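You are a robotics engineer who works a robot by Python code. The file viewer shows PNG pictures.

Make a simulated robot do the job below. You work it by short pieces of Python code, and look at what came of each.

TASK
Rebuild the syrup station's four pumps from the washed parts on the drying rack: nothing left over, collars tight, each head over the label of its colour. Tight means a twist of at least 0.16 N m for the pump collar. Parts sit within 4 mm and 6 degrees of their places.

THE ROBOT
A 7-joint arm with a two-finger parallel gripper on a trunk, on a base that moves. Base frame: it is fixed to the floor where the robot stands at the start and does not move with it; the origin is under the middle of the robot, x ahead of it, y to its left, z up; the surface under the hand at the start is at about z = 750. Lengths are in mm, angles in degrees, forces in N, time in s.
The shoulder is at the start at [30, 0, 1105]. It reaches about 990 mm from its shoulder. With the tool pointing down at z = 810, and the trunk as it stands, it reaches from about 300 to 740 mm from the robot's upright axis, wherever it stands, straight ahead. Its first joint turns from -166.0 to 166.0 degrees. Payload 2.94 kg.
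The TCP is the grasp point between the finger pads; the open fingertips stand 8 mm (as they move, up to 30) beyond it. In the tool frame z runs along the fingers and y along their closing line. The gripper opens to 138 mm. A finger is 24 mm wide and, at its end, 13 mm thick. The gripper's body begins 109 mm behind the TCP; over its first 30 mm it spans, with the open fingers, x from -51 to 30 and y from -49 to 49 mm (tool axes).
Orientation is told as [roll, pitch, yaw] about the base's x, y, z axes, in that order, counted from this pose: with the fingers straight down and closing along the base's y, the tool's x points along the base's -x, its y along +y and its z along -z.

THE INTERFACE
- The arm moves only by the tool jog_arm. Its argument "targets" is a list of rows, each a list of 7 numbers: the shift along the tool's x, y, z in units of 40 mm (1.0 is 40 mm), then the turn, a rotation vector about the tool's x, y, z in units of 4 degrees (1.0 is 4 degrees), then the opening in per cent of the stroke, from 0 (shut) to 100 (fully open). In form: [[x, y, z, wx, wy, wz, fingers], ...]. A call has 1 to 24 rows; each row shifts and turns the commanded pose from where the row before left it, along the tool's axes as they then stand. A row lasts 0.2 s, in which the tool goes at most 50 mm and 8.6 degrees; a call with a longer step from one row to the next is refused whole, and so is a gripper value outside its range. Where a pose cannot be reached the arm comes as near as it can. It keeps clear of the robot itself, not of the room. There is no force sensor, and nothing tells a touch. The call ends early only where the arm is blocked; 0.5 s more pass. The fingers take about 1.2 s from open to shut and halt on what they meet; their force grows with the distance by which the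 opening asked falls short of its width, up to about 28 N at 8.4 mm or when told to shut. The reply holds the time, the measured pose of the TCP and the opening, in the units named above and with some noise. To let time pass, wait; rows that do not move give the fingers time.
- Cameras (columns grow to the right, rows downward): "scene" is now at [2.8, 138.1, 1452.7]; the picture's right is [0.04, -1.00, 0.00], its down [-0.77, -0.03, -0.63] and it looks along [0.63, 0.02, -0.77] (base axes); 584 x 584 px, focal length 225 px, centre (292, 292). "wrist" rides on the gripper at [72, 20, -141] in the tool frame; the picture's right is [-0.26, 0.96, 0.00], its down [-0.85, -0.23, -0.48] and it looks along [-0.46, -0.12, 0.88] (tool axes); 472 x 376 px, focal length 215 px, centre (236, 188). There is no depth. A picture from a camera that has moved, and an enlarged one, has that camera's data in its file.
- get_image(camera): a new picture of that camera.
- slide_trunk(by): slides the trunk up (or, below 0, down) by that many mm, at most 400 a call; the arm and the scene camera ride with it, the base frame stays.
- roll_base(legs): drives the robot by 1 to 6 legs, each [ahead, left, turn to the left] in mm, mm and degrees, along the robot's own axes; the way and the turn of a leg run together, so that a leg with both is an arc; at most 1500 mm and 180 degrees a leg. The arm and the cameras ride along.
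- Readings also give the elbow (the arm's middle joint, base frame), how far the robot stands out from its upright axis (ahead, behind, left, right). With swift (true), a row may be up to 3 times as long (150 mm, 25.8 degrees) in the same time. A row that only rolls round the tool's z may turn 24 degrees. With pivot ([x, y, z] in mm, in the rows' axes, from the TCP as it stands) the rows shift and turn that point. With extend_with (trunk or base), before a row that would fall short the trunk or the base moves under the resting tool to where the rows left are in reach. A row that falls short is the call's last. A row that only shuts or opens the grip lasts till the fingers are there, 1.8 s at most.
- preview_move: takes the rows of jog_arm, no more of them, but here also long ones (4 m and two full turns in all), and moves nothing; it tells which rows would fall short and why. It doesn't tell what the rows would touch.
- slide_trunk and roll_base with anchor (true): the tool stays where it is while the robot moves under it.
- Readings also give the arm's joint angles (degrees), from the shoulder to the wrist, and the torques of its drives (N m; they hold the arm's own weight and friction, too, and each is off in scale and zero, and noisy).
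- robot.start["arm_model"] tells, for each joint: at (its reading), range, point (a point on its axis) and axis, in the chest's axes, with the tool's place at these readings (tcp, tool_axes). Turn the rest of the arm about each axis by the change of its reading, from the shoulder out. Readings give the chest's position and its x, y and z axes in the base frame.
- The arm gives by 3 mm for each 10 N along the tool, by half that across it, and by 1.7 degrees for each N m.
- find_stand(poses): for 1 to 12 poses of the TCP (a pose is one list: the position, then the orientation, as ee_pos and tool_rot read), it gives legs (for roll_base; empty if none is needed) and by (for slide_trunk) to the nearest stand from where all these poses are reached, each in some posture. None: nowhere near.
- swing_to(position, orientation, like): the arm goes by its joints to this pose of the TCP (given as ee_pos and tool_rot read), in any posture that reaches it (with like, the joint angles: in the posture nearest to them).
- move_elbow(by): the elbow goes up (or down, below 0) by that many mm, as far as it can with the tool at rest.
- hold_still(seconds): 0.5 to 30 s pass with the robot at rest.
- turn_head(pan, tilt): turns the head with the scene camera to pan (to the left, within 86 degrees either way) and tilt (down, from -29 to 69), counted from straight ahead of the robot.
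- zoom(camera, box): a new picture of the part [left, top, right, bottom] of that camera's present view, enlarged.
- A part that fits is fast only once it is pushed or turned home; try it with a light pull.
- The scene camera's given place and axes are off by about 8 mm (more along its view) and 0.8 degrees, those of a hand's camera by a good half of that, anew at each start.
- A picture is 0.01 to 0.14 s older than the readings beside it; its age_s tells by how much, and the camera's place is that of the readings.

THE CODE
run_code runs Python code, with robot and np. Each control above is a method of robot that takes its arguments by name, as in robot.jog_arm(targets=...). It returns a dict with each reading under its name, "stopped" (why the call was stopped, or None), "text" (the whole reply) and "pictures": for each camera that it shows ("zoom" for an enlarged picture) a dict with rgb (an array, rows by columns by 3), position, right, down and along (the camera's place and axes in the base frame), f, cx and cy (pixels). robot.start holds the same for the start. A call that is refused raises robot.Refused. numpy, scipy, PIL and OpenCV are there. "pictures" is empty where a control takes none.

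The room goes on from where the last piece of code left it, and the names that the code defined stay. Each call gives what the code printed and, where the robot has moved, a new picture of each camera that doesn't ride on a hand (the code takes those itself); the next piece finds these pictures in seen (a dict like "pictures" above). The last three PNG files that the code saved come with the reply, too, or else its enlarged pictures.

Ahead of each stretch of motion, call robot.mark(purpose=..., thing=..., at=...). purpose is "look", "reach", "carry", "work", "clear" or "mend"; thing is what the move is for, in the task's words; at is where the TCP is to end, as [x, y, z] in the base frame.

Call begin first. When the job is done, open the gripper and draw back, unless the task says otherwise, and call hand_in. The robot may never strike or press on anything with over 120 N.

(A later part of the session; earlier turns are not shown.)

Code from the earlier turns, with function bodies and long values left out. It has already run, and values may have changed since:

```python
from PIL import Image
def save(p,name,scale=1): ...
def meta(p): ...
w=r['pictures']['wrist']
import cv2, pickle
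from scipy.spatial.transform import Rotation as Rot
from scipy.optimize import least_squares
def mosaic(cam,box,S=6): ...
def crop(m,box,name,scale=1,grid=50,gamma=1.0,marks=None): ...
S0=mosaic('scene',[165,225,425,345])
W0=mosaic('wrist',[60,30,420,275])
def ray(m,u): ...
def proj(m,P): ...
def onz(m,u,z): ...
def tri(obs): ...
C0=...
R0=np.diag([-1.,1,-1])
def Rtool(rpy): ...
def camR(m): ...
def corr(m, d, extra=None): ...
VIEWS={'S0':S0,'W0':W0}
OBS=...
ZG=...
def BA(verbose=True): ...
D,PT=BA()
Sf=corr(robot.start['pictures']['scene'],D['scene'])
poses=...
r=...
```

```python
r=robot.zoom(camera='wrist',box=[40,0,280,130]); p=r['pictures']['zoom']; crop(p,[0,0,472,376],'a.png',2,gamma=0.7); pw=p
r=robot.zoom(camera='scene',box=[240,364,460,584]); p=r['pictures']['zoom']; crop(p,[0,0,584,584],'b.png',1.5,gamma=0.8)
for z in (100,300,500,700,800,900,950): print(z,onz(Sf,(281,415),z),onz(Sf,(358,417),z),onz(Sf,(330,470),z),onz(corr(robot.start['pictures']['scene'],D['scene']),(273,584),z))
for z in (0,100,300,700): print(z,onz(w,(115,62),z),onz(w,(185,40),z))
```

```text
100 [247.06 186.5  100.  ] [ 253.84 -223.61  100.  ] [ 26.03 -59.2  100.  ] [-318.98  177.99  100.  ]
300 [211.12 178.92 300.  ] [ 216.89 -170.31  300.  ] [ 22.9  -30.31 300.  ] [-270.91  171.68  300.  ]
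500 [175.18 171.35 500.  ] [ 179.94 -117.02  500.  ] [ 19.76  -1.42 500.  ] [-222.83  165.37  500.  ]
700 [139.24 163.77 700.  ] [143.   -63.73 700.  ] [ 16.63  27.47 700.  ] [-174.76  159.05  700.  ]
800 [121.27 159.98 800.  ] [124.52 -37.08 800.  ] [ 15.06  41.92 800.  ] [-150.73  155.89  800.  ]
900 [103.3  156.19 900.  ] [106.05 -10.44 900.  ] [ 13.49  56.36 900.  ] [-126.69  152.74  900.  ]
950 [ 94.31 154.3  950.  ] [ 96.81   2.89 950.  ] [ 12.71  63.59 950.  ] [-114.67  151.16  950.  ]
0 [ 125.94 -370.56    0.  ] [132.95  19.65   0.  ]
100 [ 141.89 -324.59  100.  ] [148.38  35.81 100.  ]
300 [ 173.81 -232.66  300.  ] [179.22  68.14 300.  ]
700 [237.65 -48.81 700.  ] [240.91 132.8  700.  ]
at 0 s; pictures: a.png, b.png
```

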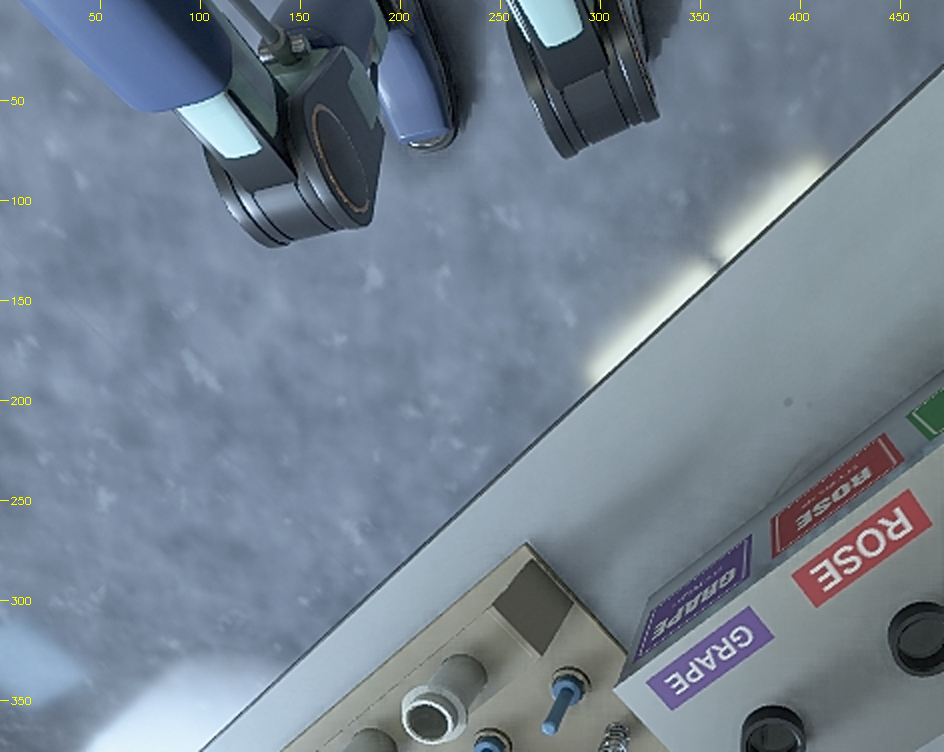

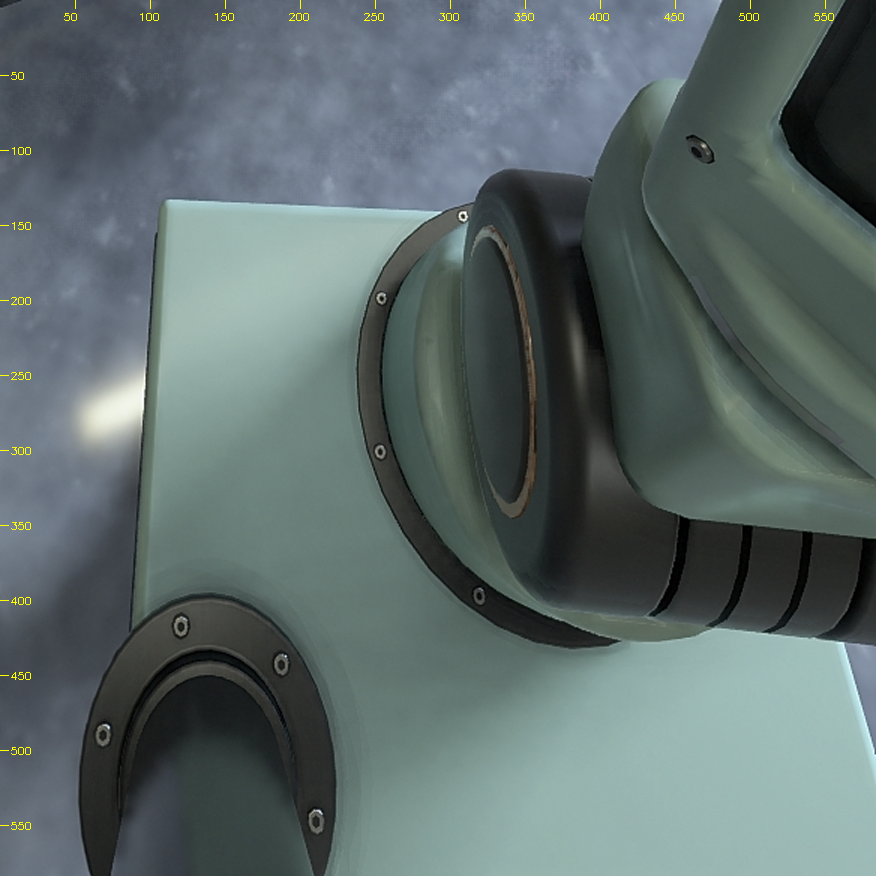

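```python
robot.mark(purpose='reach',thing='pump parts on the drying rack',at=[473,378,1168])
r=robot.roll_base(legs=[[165,12,21]]); print(r['text']); LAST=r
r=robot.get_image(camera='wrist'); print(r['text']); w=r['pictures']['wrist']; save(w,'w.png',2)
```

```text
t: 1.8
ee_pos: [464.1, 386.0, 1168.1]
tool_rot: [0.1, 0.0, 20.9]
finger_gap: 138.0
joint angles: [2.6, 9.3, 36.6, 90.7, -5.6, 81.9, 34.4]
joint torques: [-0.28, -13.34, 0.85, -8.16, 0.03, 0.04, -0.04]
elbow: [259.7, 100.1, 1455.9]
trunk travel left (down, up): [-325.0, 129.0]
robot x, y, heading: [160.7, 43.9, 21.0]
stands out: [459.0, 283.0, 305.0, 283.0]
chest position: [159.3, 41.8, 1105.1]
chest axes: [[0.934, 0.3572, -0.0001], [-0.3572, 0.934, -0.0001], [0.0001, 0.0001, 1.0]]
head pan, tilt: [2.2, 50.8]
taken
at 2 s; pictures: scene, w.png
```

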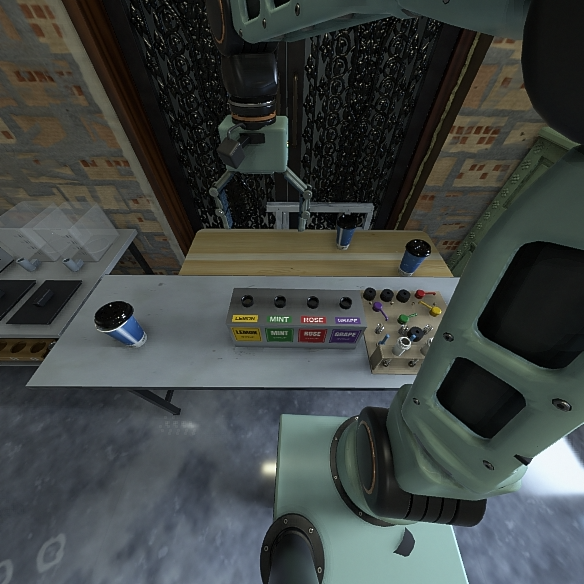

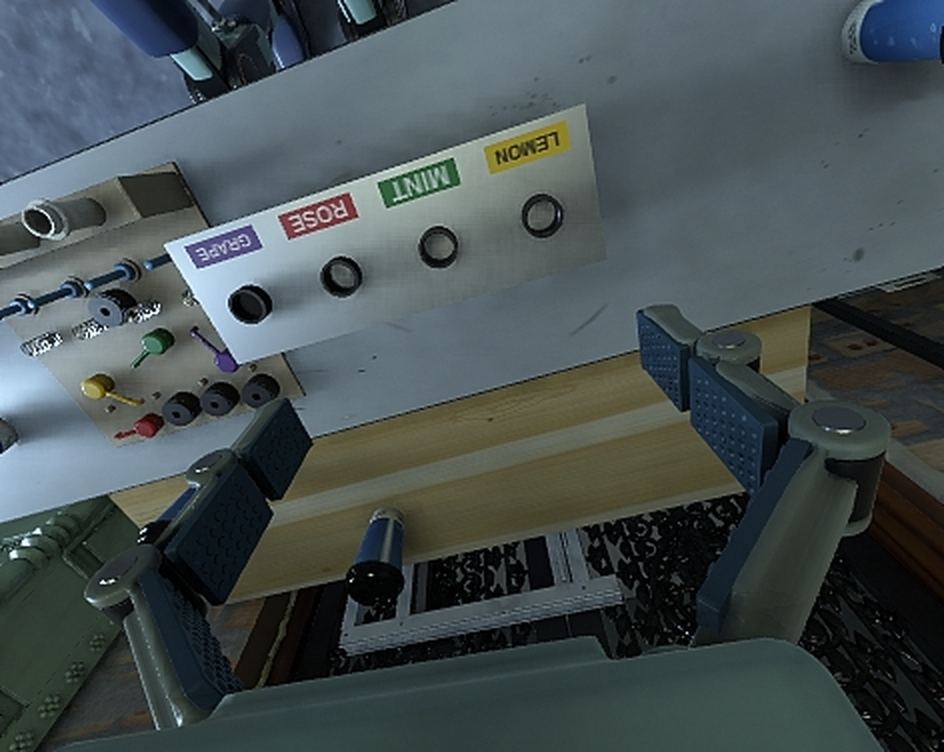

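```python
S1=mosaic('scene',[222,280,450,380]); W1=mosaic('wrist',[0,40,315,235])
crop(S1,[0,0,1368,600],'a.png',1.1,gamma=0.8)
crop(W1,[0,200,1000,1170],'b.png',1.4,gamma=0.8)
crop(W1,[450,0,1890,900],'c.png',1.0,gamma=0.8)
print(meta(S1),meta(W1))
```

```text
{'position': array([ 112.7,  172. , 1452.7]), 'right': array([ 0.39, -0.92,  0.  ]), 'down': array([-0.71, -0.3 , -0.63]), 'along': array([ 0.58,  0.25, -0.77]), 'f': 1352.28, 'cx': 420.0, 'cy': 72.0, 'cam': 'scene'} {'position': array([ 389.5,  379. , 1308.3]), 'right': array([-0.1 ,  0.99, -0.  ]), 'down': array([0.87, 0.09, 0.48]), 'along': array([ 0.47,  0.05, -0.88]), 'f': 1292.4, 'cx': 1416.0, 'cy': 888.0, 'cam': 'wrist'}
at 2 s; pictures: a.png, b.png, c.png
```

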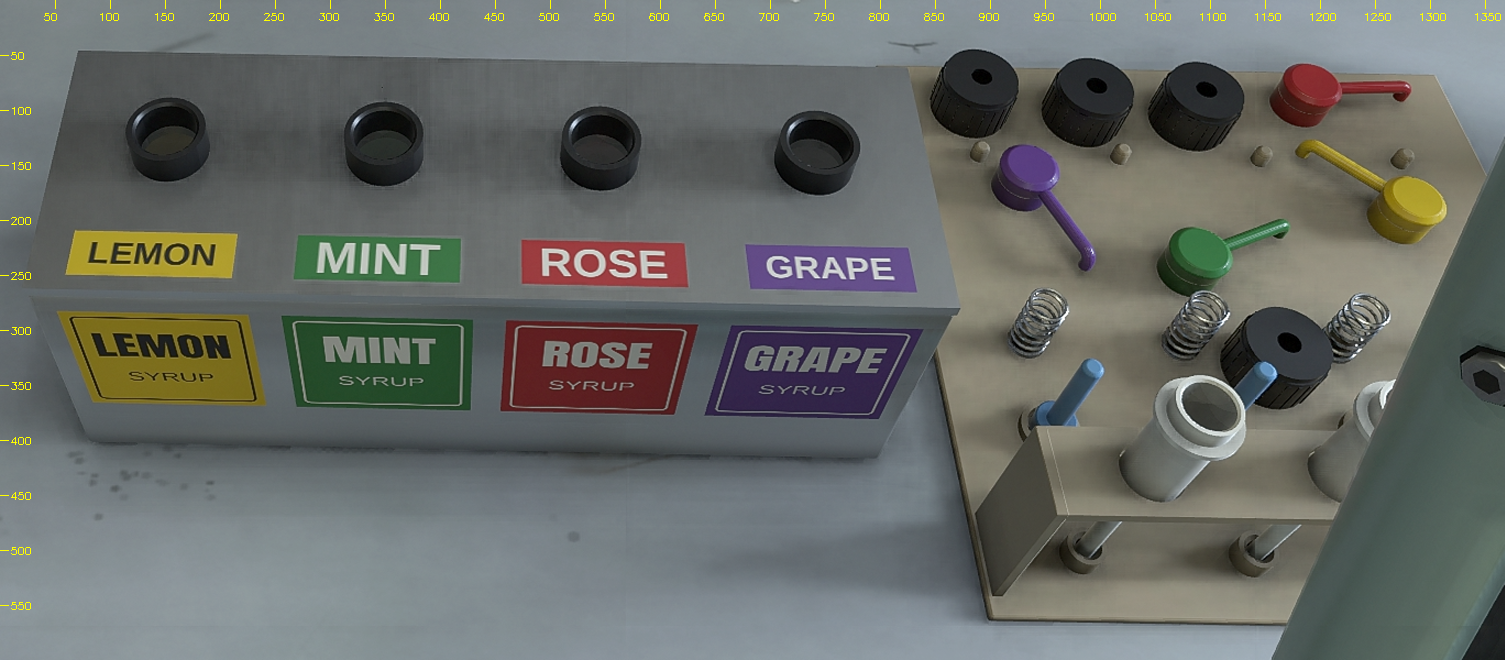

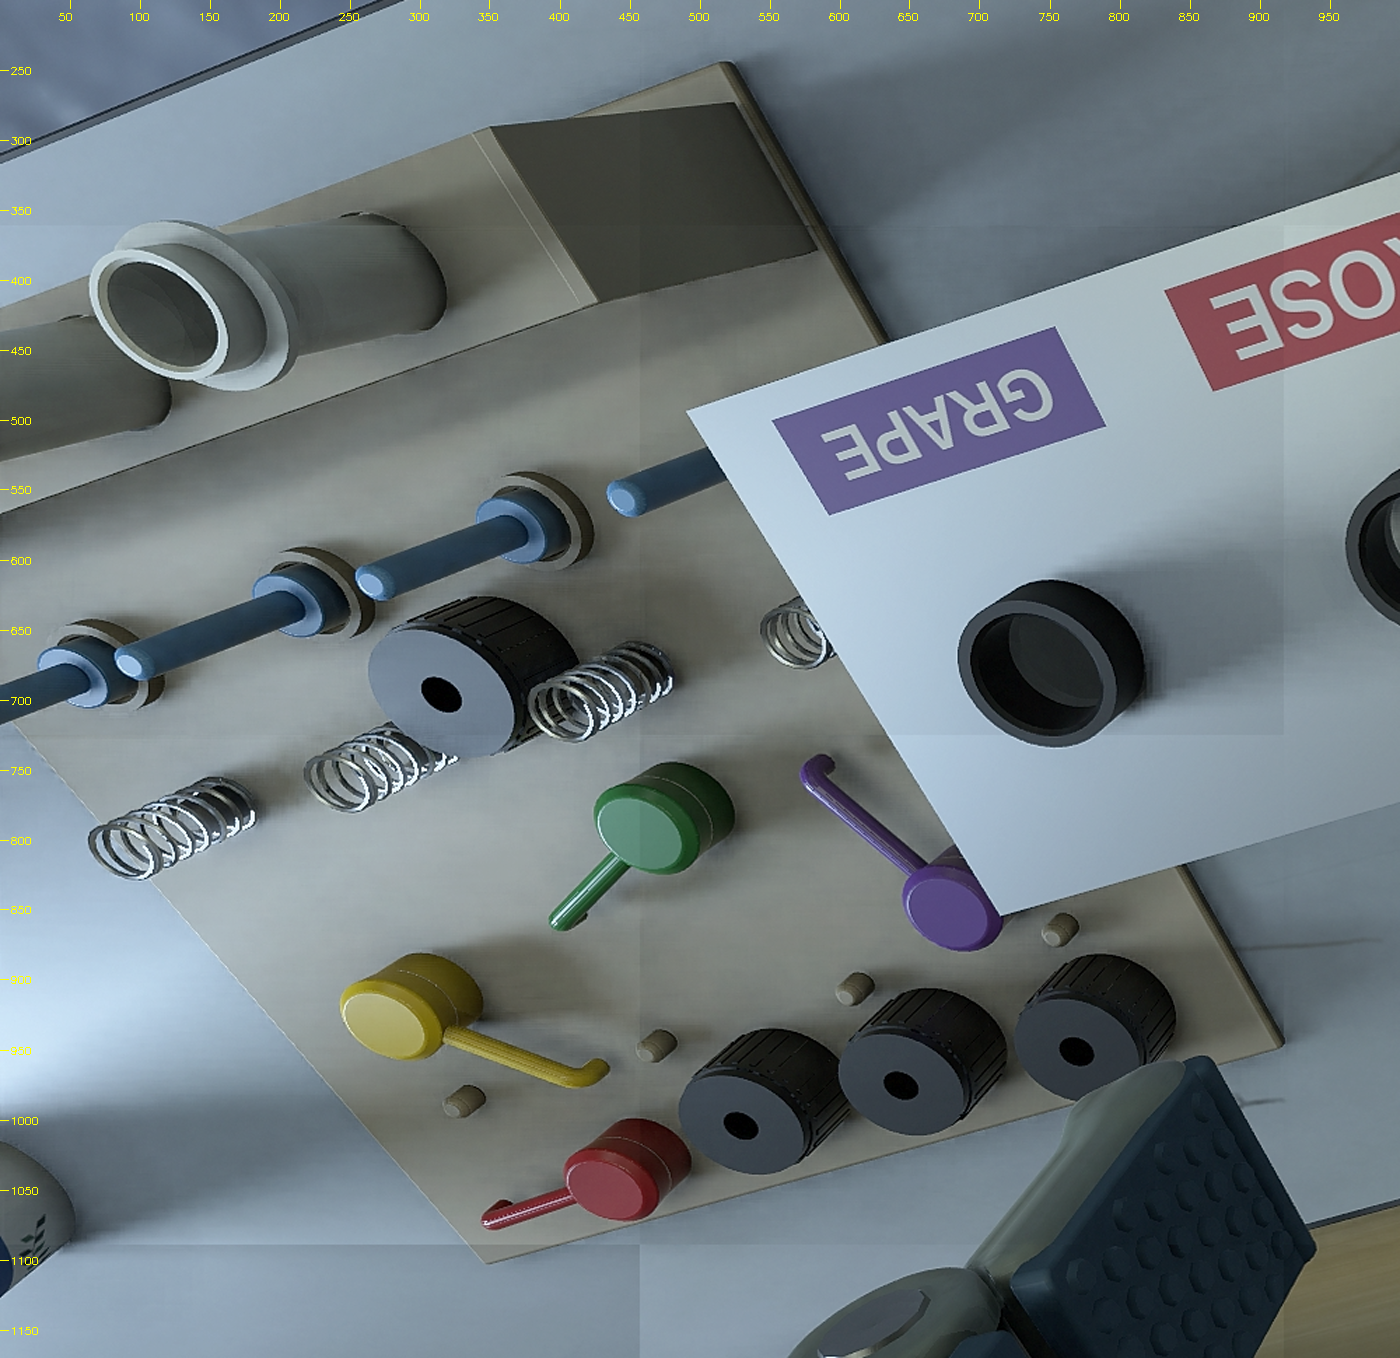

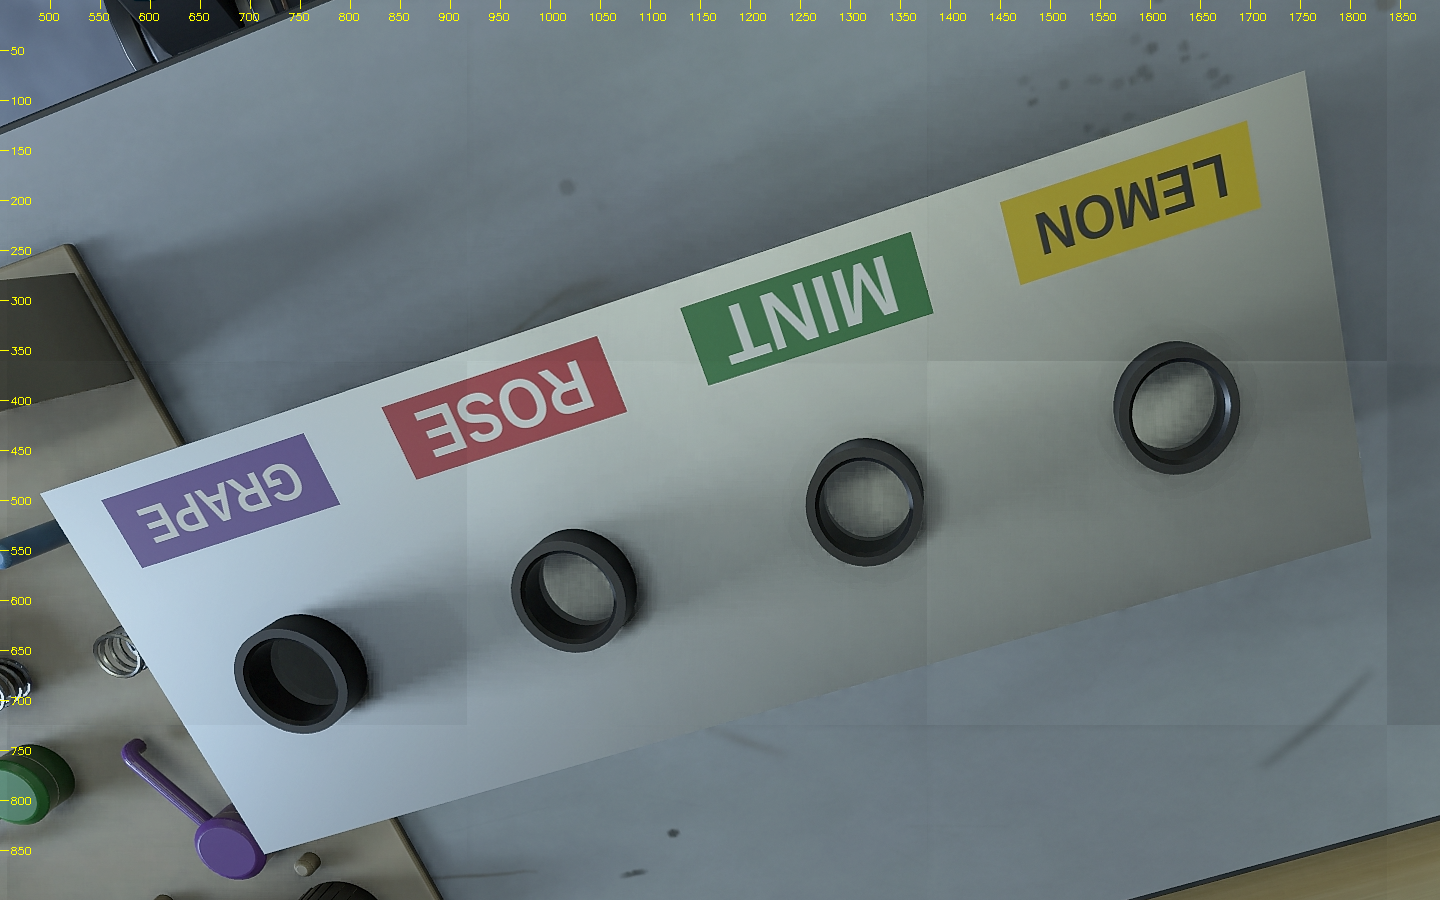

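```python
for i in range(4):
    r=robot.get_image(camera='wrist'); p=r['pictures']['wrist']; print(p['position'],np.array(p['along'])*100,np.array(p['right'])*100,p['age_s'],list(r.keys()))
def add(v,d,off=(0,0),sc=1.0,s=1.2):
    for k,u in d.items(): OBS.append((v,k,(off[0]+u[0]/sc,off[1]+u[1]/sc),s))
VIEWS['S1']=S1;VIEWS['W1']=W1
add('S1',{'c1':(982,76),'c2':(1096,85.5),'c3':(1206,89.5),'c4':(1290,343),'b1':(1207,405),'p1':(1094,366),'p2':(1267,369),'hP':(1029,167),'hG':(1200,251),'hY':(1413,200),'hR':(1310,85),
 'stFL':(79,51),'stFR':(907,69),'stNR':(959,308),'stNL':(29,289),'L1':(75,231),'L2':(237,234),'L3':(233,278),'L4':(65,274),'shNL':(1057,514),'shFL':(1037,427),'rackFR':(1435,76),
 'G1':(745,244),'G2':(908,248),'G3':(917,292),'G4':(750,288),'M1':(297,236),'M2':(461,239),'M3':(461,283),'M4':(293,279),'R1':(522,240),'R2':(685,243),'R3':(689,287),'R4':(524,284)},sc=1.1)
add('W1',{'b1':(160,311),'p1':(621,498),'p2':(369,583),'p3':(129,663),'c4':(441,694),'c1':(1076,1051),'c2':(901,1085),'c3':(741,1125),'hG':(640,835),'hY':(383,1019),'hR':(604,1187),'hP':(947,910),
 'shNL':(490,127),'shFL':(598,302),'rackFR':(486,1263),'stNR':(686,411),'stFR':(1001,916),'G1':(1106,425),'G2':(829,515),'G3':(772,420),'G4':(1055,327)},off=(0,200),sc=1.4)
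add('W1',{'stNL':(1305,71),'stFL':(1371,538),'L1':(1261,208),'L2':(1021,285),'L3':(1000,202),'L4':(1247,121),'M1':(933,313),'M2':(709,385),'M3':(681,308),'M4':(911,232),'R1':(627,411),'R2':(416,479),'R3':(382,407),'R4':(597,336)},off=(450,0))
add('W0',{'M1':(830,423),'M2':(625,569),'M3':(589,511),'M4':(796,359),'R1':(554,620),'R2':(375,748),'R3':(336,697),'R4':(517,565),'G1':(312,792),'G2':(156,905),'G3':(114,860),'G4':(273,744)},off=(750,0))
add('S0',{'p3':(1200.5,306)})
ZG['st']+=[a+b for a in 'MRG' for b in '1234']; ZG['p'].append('p3')
def BA(verbose=True,vs=(0.4,0.08)):
    names=sorted({o[1] for o in OBS}); names=[n for n in names if sum(o[1]==n for o in OBS)>=2]
    P0=np.array([tri([(VIEWS[o[0]],o[2]) for o in OBS if o[1]==n])[0] for n in names]); ix={n:i for i,n in enumerate(names)}
    vn=list(VIEWS); nv=len(vn)
    ob={v:([ix[o[1]] for o in OBS if o[0]==v and o[1] in ix],np.array([o[2] for o in OBS if o[0]==v and o[1] in ix]),np.array([o[3] for o in OBS if o[0]==v and o[1] in ix])) for v in vn}
    def un(x): return {'scene':x[:6],'wrist':x[6:12]},x[12:12+6*nv].reshape(-1,6),x[12+6*nv:].reshape(-1,3)
    def res(x):
        D,E,P=un(x); r=[]
        for i,v in enumerate(vn):
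            m=corr(VIEWS[v],D[VIEWS[v]['cam']],E[i]); I,U,s=ob[v]
            if len(I): r.append(((proj(m,P[I])-U)/s[:,None]).ravel())
            k=2 if v in('S0','W0') else 1
            r.append(E[i]/np.repeat(vs,3)/k)
        r.append(x[:6]/np.array([4,4,7,.5,.5,.5])); r.append(x[6:12]/np.array([2.5,2.5,4,.3,.3,.3]))
        for g in ZG.values():
            z=np.array([P[ix[n],2] for n in g if n in ix]); r.append((z-z.mean())/0.2)
        return np.concatenate(r)
    s=least_squares(res,np.r_[np.zeros(12+6*nv),P0.ravel()],loss='soft_l1',f_scale=2)
    D,E,P=un(s.x)
    if verbose:
        print(D,np.sqrt(np.mean(s.fun**2)))
        for i,v in enumerate(vn): print(v,E[i])
    VC={v:corr(VIEWS[v],D[VIEWS[v]['cam']],E[i]) for i,v in enumerate(vn)}
    return D,{n:P[ix[n]] for n in names},VC
D,PT,VC=BA()
for k,v in PT.items(): print(k,v)
```

```text
[ 389.5  379.  1308.3] [ 47.44   4.7  -87.91] [-10.05  99.49  -0.1 ] 0.028 ['stopped', 'text', 'taken', 'pictures']
[ 389.5  379.  1308.3] [ 47.44   4.7  -87.91] [-10.05  99.49  -0.1 ] 0.028 ['stopped', 'text', 'taken', 'pictures']
[ 389.5  379.  1308.3] [ 47.44   4.7  -87.91] [-10.05  99.49  -0.1 ] 0.028 ['stopped', 'text', 'taken', 'pictures']
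[ 389.5  379.  1308.3] [ 47.44   4.7  -87.91] [-10.05  99.49  -0.1 ] 0.028 ['stopped', 'text', 'taken', 'pictures']
{'scene': array([ 0.48,  0.49,  8.44, -0.23,  0.64, -0.37]), 'wrist': array([ 0.45,  0.59, -1.64, -0.15,  0.15,  0.15])} 0.45325979042251646
S0 [ 0.31 -0.3  -0.27 -0.05  0.01 -0.04]
W0 [-0.21  0.1  -0.05 -0.01 -0.11  0.01]
S1 [-0.09  0.04  0.05 -0.    0.    0.01]
W1 [ 0.06  0.01  0.03  0.01  0.02 -0.01]
G1 [498.04 191.13 889.8 ]
G2 [525.29 124.47 889.79]
G3 [504.34 115.92 889.79]
G4 [477.45 182.78 889.8 ]
L1 [386.72 465.8  889.78]
L2 [413.78 399.33 889.77]
L3 [392.82 390.78 889.79]
L4 [366.05 457.51 889.8 ]
M1 [423.78 374.37 889.79]
M2 [450.77 307.74 889.78]
M3 [429.98 299.36 889.78]
M4 [403.05 366.02 889.79]
R1 [460.88 282.78 889.8 ]
R2 [488.03 215.98 889.8 ]
R3 [467.18 207.7  889.79]
R4 [440.29 274.28 889.79]
b1 [490.67  -1.66 902.03]
b2 [522.36 -78.38 902.02]
b3 [ 553.15 -155.04  902.04]
b4 [ 584.78 -231.62  902.03]
c1 [746.62  99.98 772.06]
c2 [766.89  36.98 772.05]
c3 [789.58 -22.74 772.05]
c4 [632.8  -79.01 772.05]
hG [678.09 -32.86 766.71]
hP [697.51  62.15 766.72]
hR [825.14 -81.73 766.73]
hY [ 760.06 -139.38  766.74]
nG [478.78 357.63 907.84]
nP [552.5  175.12 907.84]
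nR [515.13 266.45 907.85]
nY [440.56 449.35 907.86]
p1 [551.34  21.44 811.91]
p2 [582.72 -54.97 811.9 ]
p3 [ 613.92 -131.29  811.85]
rackFR [ 891.36 -162.33  738.53]
rackNL [446.17  30.01 738.54]
s1 [599.94  40.62 781.18]
shFL [493.41  46.73 837.51]
shNL [455.42  31.75 837.54]
stFL [476.28 520.62 889.79]
stFR [628.09 147.38 889.75]
stNL [352.82 470.52 889.77]
stNR [503.94  97.36 889.79]
at 2 s; pictures: none, as the robot has not moved
```

```python
from scipy.ndimage import map_coordinates, gaussian_filter, gaussian_filter1d
def samp(m,P,sig=0):
    u=proj(m,P)-0.5
    im=m['rgb']
    return cv2.remap(im,u[...,0].astype(np.float32),u[...,1].astype(np.float32),cv2.INTER_CUBIC)
def rect(m,c,half=30,res=0.15,gamma=0.7,circles=(),ex=(0,-1,0),ey=(-1,0,0),tick=5):
    g=np.arange(-half,half,res)+res/2; X,Y=np.meshgrid(g,g)
    ex=np.array(ex,float);ey=np.array(ey,float)
    P=np.array(c,float)+X[...,None]*ex+Y[...,None]*ey
    im=(255*(samp(m,P)/255.)**gamma).astype(np.uint8)
    for cc,rr in circles:
        d=np.array(cc)-c
        for a in np.radians(np.arange(0,360,10)):
            q=np.array([d@ex+rr*np.cos(a),d@ey+rr*np.sin(a)]); u=(q+half)/res-0.5
            cv2.circle(im,(int(u[0]*16),int(u[1]*16)),12,(255,0,255),-1,cv2.LINE_AA,4)
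    n=len(g)
    for t in np.arange(-(half//tick)*tick,half+.1,tick):
        k=int((t+half)/res); L=10 if t%(2*tick)==0 else 5
        cv2.line(im,(k,0),(k,L),(255,255,0),1); cv2.line(im,(0,k),(L,k),(255,255,0),1)
        if t%(2*tick)==0: cv2.putText(im,'%d'%t,(k-8,22),0,0.35,(255,255,0),1); cv2.putText(im,'%d'%t,(12,k+4),0,0.35,(255,255,0),1)
    return im
def sheet(ims,name,nc=3):
    h=max(i.shape[0] for i in ims); w_=max(i.shape[1] for i in ims); nr=(len(ims)+nc-1)//nc
    o=np.zeros((nr*h,min(nc,len(ims))*w_,3),np.uint8)
    for k,i in enumerate(ims): o[k//nc*h:k//nc*h+i.shape[0],k%nc*w_:k%nc*w_+i.shape[1]]=i
    Image.fromarray(o).save(name)
def edges(m,c,r,pol,win=1.5,ang=None,ch=None):
    # pol=+1: brighter outside, -1: darker outside, 0: any
    a=np.radians(np.arange(0,360,3.) if ang is None else ang); t=np.arange(-win-0.5,win+0.5,0.04)
    dirs=np.stack([np.cos(a),np.sin(a),0*a],1)
    P=np.array(c,float)+dirs[:,None,:]*(r+t)[None,:,None]
    I=samp(m,P).astype(float)
    if pol==0:
        g=np.linalg.norm(gaussian_filter1d(I,4,axis=1,order=1),axis=2)
    else:
        I=I.mean(2) if ch is None else I@np.array(ch,float)
        g=pol*gaussian_filter1d(I,4,axis=1,order=1)
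    g[:,:12]=-9;g[:,-12:]=-9
    k=g.argmax(1); st=g.max(1)
    return np.array(c,float)+dirs*(r+t[k])[:,None],st
def fitc(m,c,r,pol,win=1.5,ang=None,fixr=False,ch=None,it=3):
    c=np.array(c,float)
    for i in range(it):
        E,st=edges(m,c,r,pol,win if i==0 else min(win,0.8),ang,ch)
        wt=np.clip(st/np.percentile(st,60),0,1)
        def f(x): return wt*(np.hypot(E[:,0]-x[0],E[:,1]-x[1])-(r if fixr else x[2]))
        s=least_squares(f,[c[0],c[1],r],loss='cauchy',f_scale=0.15 if i else 0.4)
        c[:2]=s.x[:2]; r=r if fixr else s.x[2]
    e=np.abs(np.hypot(E[:,0]-c[0],E[:,1]-c[1])-r)
    return c,float(r),float(np.mean(e<0.25))
ims=[]
for v,k,r0,pol in [('W0','b1',15.5,-1),('W0','b1',13,1),('W1','nR',20,0),('W1','c1',23,-1),('W1','hG',14,0),('W0','p1',3,0)]:
    c,rr,q=fitc(VC[v],PT[k],r0,pol,win=2.5); print(k,c,rr,q); ims.append(rect(VC[v],c,circles=[(c,rr)]))
sheet(ims,'a.png')
# side views on a vertical plane through the part, facing the camera
def side(m,c,half=60,res=0.25,gamma=0.7):
    d=np.array(c,float)-m['position']; d[2]=0; d/=np.linalg.norm(d); ex=np.array([d[1],-d[0],0])
    return rect(m,np.array(c,float),half,res,gamma,ex=ex,ey=(0,0,-1))
sheet([side(VC['S0'],PT['b3']-[0,0,85],100,0.25),side(VC['S0'],PT['b4']-[0,0,85],100,0.25)],'b.png')
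sheet([side(VC['S0'],PT['s1']-[0,0,20],50,0.2),side(VC['W1'],PT['p3']-[0,0,35],50,0.2),side(VC['S0'],PT['c2']-[0,0,20],50,0.2),side(VC['S0'],PT['hR']-[0,0,10],50,0.2),side(VC['S0'],PT['nR']-[0,0,10],50,0.2)],'c.png')
```

```text
b1 [491.23  -2.74 902.03] 13.403213522707713 0.95
b1 [491.3   -3.02 902.03] 11.547025882225237 0.7416666666666667
nR [515.92 267.11 907.85] 17.889554133052247 0.9416666666666667
c1 [747.77  99.14 772.06] 22.66037727374845 0.4583333333333333
hG [679.   -33.45 766.71] 12.918732700162105 0.7916666666666666
p1 [551.77  20.78 811.91] 3.79141038643426 0.6
at 2 s; pictures: a.png, b.png, c.png
```

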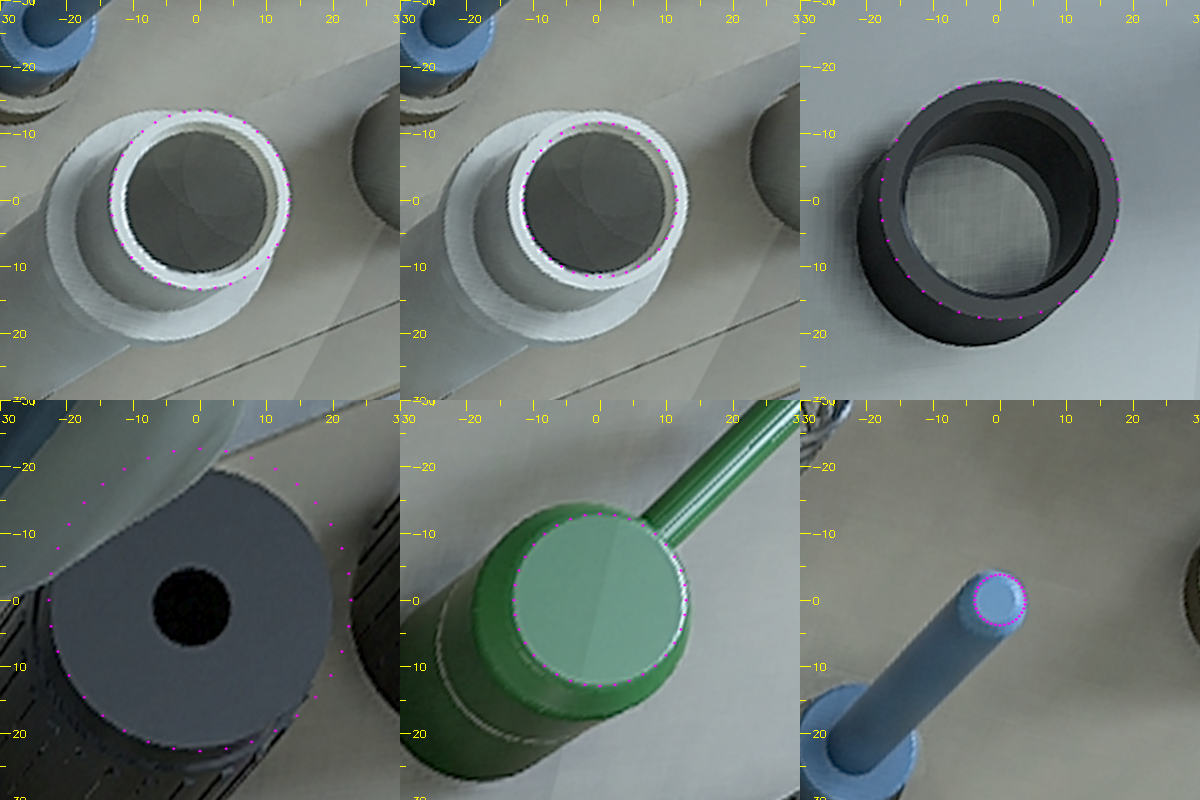

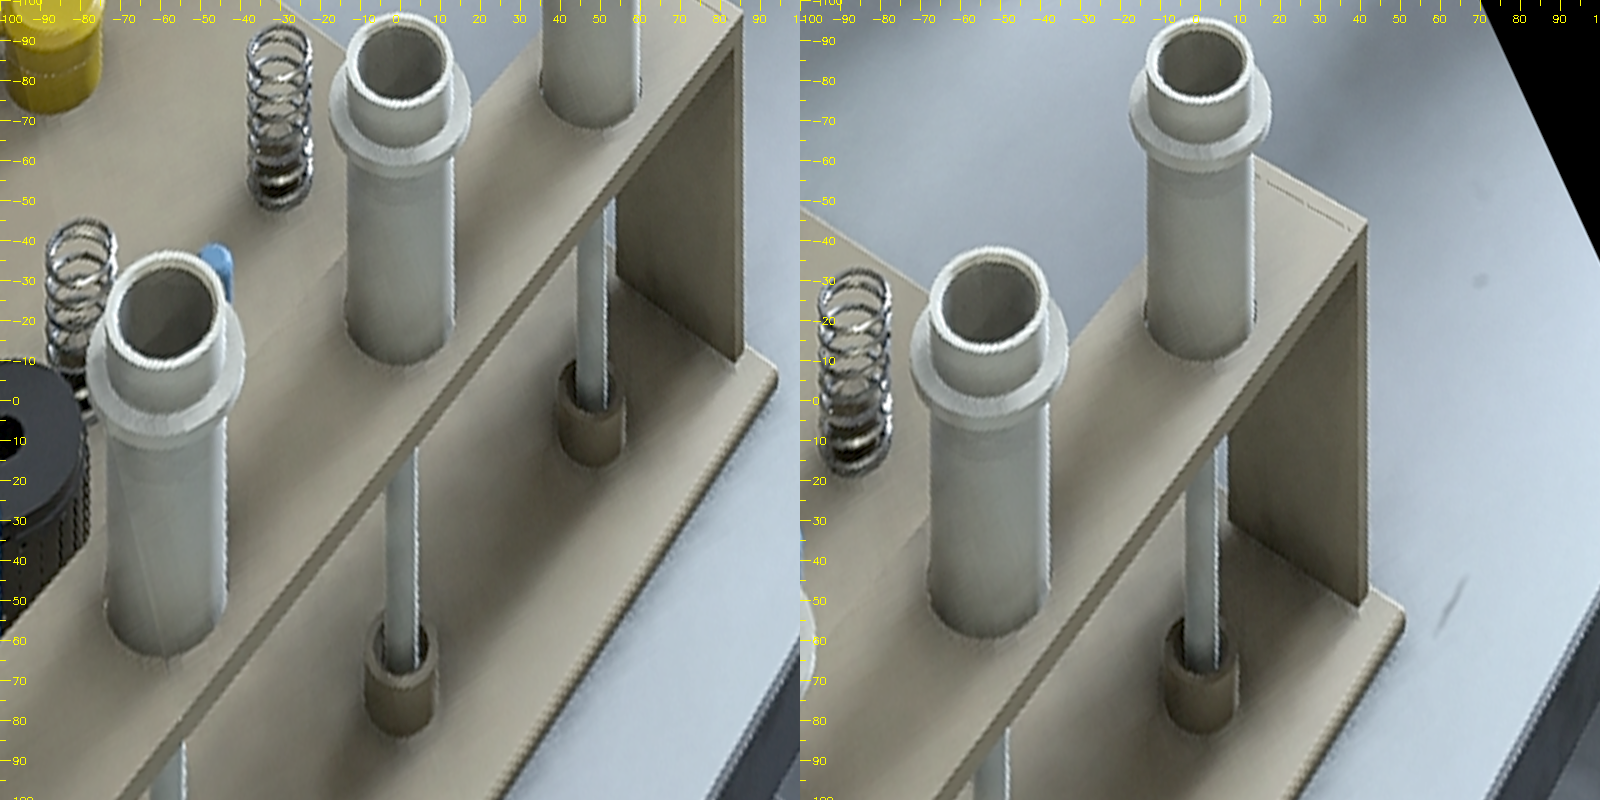

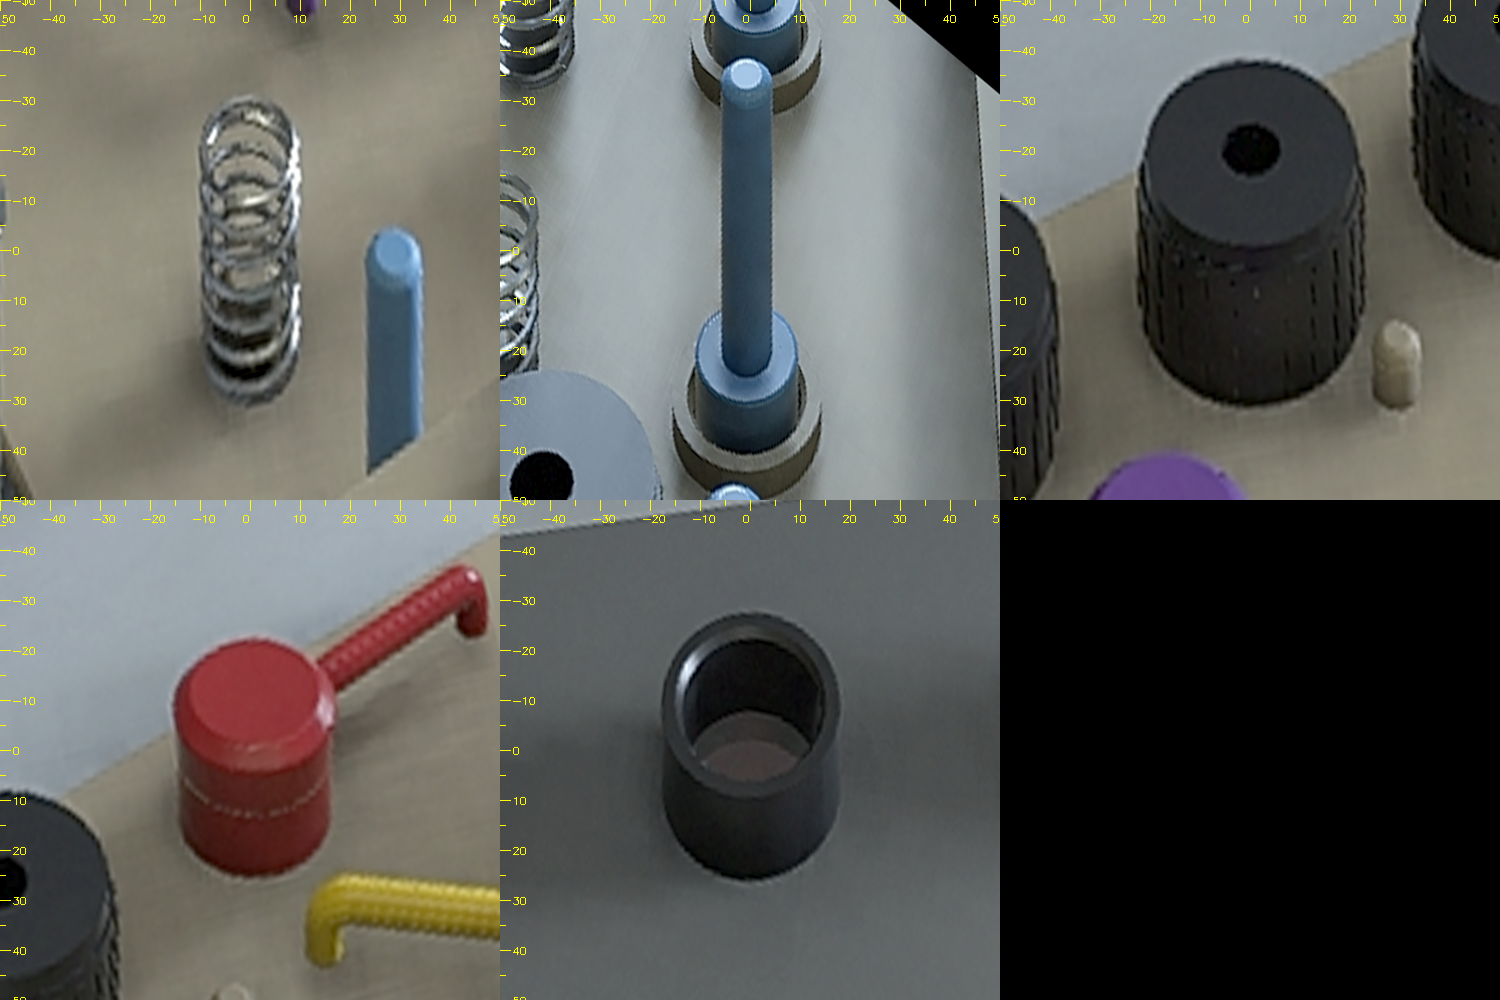

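```python
YAW=22.0
CMD=dict(p=np.array([464.1,386.0,1168.1]),R=Rtool([0.05,-0.03,20.95]),g=138.0)
LOG=[]
def plan(wps,acc=22.0,start=None):
    """wps: dicts p, yaw or R, g, v (mm per row on the way to it), b (blend radius at it), w (deg per row)"""
    st=start or CMD
    P=[st['p'].copy()];Rs=[st['R']];G=[st['g']];V=[];B=[0];Wm=[]
    for w_ in wps:
        P.append(np.array(w_.get('p',P[-1]),float))
        Rs.append(w_['R'] if 'R' in w_ else (Rtool([0,0,w_['yaw']]) if 'yaw' in w_ else Rs[-1]))
        G.append(w_.get('g',G[-1]));V.append(w_.get('v',44));B.append(w_.get('b',0));Wm.append(w_.get('w',7.5))
    n=len(wps); L=[max(np.linalg.norm(P[i+1]-P[i]),1e-6) for i in range(n)]
    rv=[Rot.from_matrix(Rs[i].T@Rs[i+1]).as_rotvec() for i in range(n)]
    Le=[max(L[i],np.degrees(np.linalg.norm(rv[i]))/Wm[i]*V[i]*0.5,0.01) for i in range(n)]
    cum=np.r_[0,np.cumsum(Le)]
    s=np.linspace(0,cum[-1],max(int(cum[-1]/0.2),200))
    seg=np.clip(np.searchsorted(cum,s,side='right')-1,0,n-1); fr=(s-cum[seg])/np.array(Le)[seg]
    def lin(sv):
        i=int(np.clip(np.searchsorted(cum,sv,side='right')-1,0,n-1)); return P[i]+(P[i+1]-P[i])*(sv-cum[i])/Le[i]
    X=np.array(P)[seg]+(np.array(P)[seg+1]-np.array(P)[seg])*fr[:,None]
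    for i in range(1,n):
        if B[i]>0:
            b0=min(B[i],Le[i-1]*(0.5 if B[i-1]>0 else 0.95)); b1=min(B[i],Le[i]*(0.5 if B[i+1]>0 else 0.95))
            k=(s>cum[i]-b0)&(s<cum[i]+b1)
            t=np.where(s[k]<cum[i],0.5*(s[k]-cum[i]+b0)/b0,0.5+0.5*(s[k]-cum[i])/b1)[:,None]
            X[k]=(1-t)**2*lin(cum[i]-b0)+2*t*(1-t)*P[i]+t*t*lin(cum[i]+b1)
    ds=np.maximum(np.linalg.norm(np.diff(X,axis=0),axis=1),1e-9)
    dang=np.array([np.degrees(np.linalg.norm(rv[i]))/Le[i] for i in range(n)])[seg[:-1]]*np.diff(s)
    vm=np.minimum(np.array(V,float)[seg[:-1]],np.array(Wm)[seg[:-1]]*ds/np.maximum(dang,1e-12))
    v=np.r_[vm,vm[-1]]; v[0]=min(v[0],6); v[-1]=min(v[-1],3)
    for i in range(1,len(v)): v[i]=min(v[i],np.sqrt(v[i-1]**2+2*acc*ds[i-1]))
    for i in range(len(v)-2,-1,-1): v[i]=min(v[i],np.sqrt(v[i+1]**2+2*acc*0.7*ds[i]))
    T=np.r_[0,np.cumsum(ds/(0.5*(v[1:]+v[:-1])))]
    N=max(int(np.ceil(T[-1]-1e-6)),1); out=[]
    for t in np.arange(1,N+1)*T[-1]/N:
        sv=np.interp(t,T,s); x=np.array([np.interp(t,T,X[:,j]) for j in range(3)])
        i=int(np.clip(np.searchsorted(cum,sv-1e-9,side='right')-1,0,n-1)); f=(sv-cum[i])/Le[i]
        out.append((x,Rs[i]@Rot.from_rotvec(rv[i]*f).as_matrix(),G[i]+(G[i+1]-G[i])*min(1,f*1.6)))
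    return out
def torows(poses):
    p,R=CMD['p'],CMD['R']; rows=[]
    for x,Rn,g in poses:
        rows.append([float(a) for a in np.r_[R.T@(x-p)/40,np.degrees(Rot.from_matrix(R.T@Rn).as_rotvec())/4,np.clip(g/138*100,0,100)]]); p,R=x,Rn
    return rows
def report(r):
    e=np.array(r['ee_pos'])-CMD['p']; er=np.degrees(Rot.from_matrix(Rtool(r['tool_rot'])@CMD['R'].T).as_rotvec())
    LOG.append(dict(t=r['t'],cmd=CMD['p'].copy(),R=CMD['R'].copy(),ee=np.array(r['ee_pos']),e=e,er=er,tq=np.array(r['joint torques']),q=np.array(r['joint angles']),gap=r['finger_gap']))
    print('t',r['t'],'ee',np.array(r['ee_pos']),'err',e,'rot',np.array(r['tool_rot']),'rerr',er,'gap',r['finger_gap'],'\n    q',np.array(r['joint angles']),'tq',np.array(r['joint torques']),'chest',np.array(r['chest position']),'STOP '+str(r['stopped']) if r['stopped'] else '')
def run(poses,**kw):
    global LAST
    for k in range(0,len(poses),24):
        ch=poses[k:k+24]
        r=robot.jog_arm(targets=torows(ch),**kw); LAST=r
        CMD.update(p=ch[-1][0].copy(),R=ch[-1][1].copy(),g=ch[-1][2]); report(r)
        if r['stopped']: print(r['text']); raise RuntimeError('stopped')
    return r
def go(*wps,**kw): return run(plan(list(wps)),**kw)
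def grip(g): return run([(CMD['p'].copy(),CMD['R'].copy(),g)])
def prev(*wps):
    ps=plan(list(wps)); r=robot.preview_move(targets=torows(ps[:24])); print(len(ps),r['text'])
wp=dict(p=[491,-2,985],yaw=YAW,g=50)
ps=plan([dict(p=[485,80,1060],b=120,yaw=YAW,g=60),wp]); print(np.array(torows(ps)))
prev(dict(p=[485,80,1060],b=120,yaw=YAW,g=60),wp)
```

```text
[[ 0.11 -0.37  0.14  0.    0.   -0.01 95.38]
 [ 0.26 -0.84  0.31  0.    0.   -0.03 84.98]
 [ 0.3  -0.98  0.36  0.    0.   -0.04 72.91]
 [ 0.31 -0.98  0.36  0.    0.   -0.04 60.84]
 [ 0.31 -0.98  0.36  0.    0.   -0.04 48.77]
 [ 0.31 -0.97  0.37  0.    0.   -0.04 43.48]
 [ 0.3  -0.95  0.43  0.    0.   -0.04 43.48]
 [ 0.3  -0.92  0.5   0.    0.   -0.04 43.48]
 [ 0.28 -0.88  0.57  0.    0.   -0.01 39.69]
 [ 0.25 -0.76  0.59  0.    0.    0.   36.23]
 [ 0.15 -0.46  0.41  0.    0.    0.   36.23]
 [ 0.06 -0.18  0.18  0.    0.    0.   36.23]]
12 every row is in reach
at 2 s; pictures: scene
```

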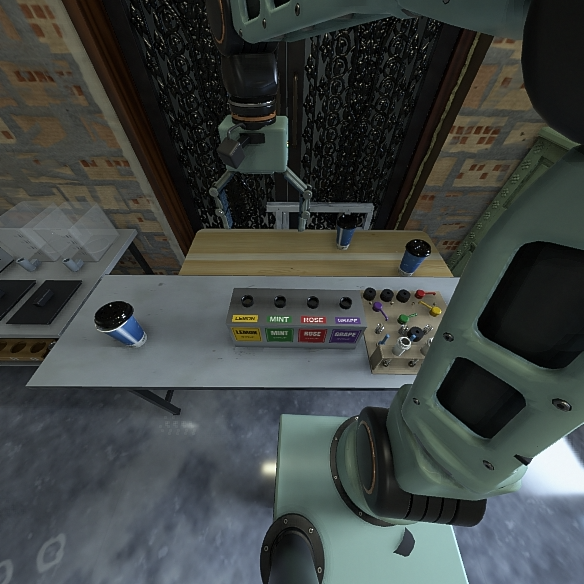

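```python
W1f=mosaic('wrist',[0,0,472,376]); R1=LAST
robot.mark(purpose='reach',thing='pump barrel',at=[491,-2,923])
r=run(ps)
def wm(box=(0,0,472,376),S=6):
    m=mosaic('wrist',box,S); m['ee']=np.array(LAST['ee_pos']); m['Rt']=Rtool(LAST['tool_rot']); m['cmd']=CMD['p'].copy(); m['cmdR']=CMD['R'].copy(); m['gap']=LAST['finger_gap']; return m
W1f.update(ee=np.array(R1['ee_pos']),Rt=Rtool(R1['tool_rot']),gap=138)
W2=wm()
for m in (W1f,W2): print(m['Rt'].T@(m['position']-m['ee']), (m['Rt'].T@camR(m)).ravel()*100)
crop(W2,[0,0,2832,2256],'a.png',0.55,grid=100,gamma=0.8)
```

```text
t 5.6 ee [490.5  -2.7 985.9] err [-0.5 -0.7  0.9] rot [-0.1 -0.2 22.1] rerr [-0.02 -0.22  0.1 ] gap 49.5 
    q [ -6.   -2.  -36.7 133.3  -1.6  48.1 -30.7] tq [-1.12 -8.2   0.52 -6.42 -0.07 -0.04 -0.02] chest [ 159.7   41.8 1105.4] 
[  72.19   20.32 -140.16] [-26.11 -84.87 -45.99  96.53 -22.82 -12.68   0.27 -47.71  87.88]
[  70.06   19.23 -141.98] [-26.45 -84.76 -46.    96.44 -23.27 -12.56  -0.06 -47.68  87.9 ]
at 6 s; pictures: scene, a.png
```

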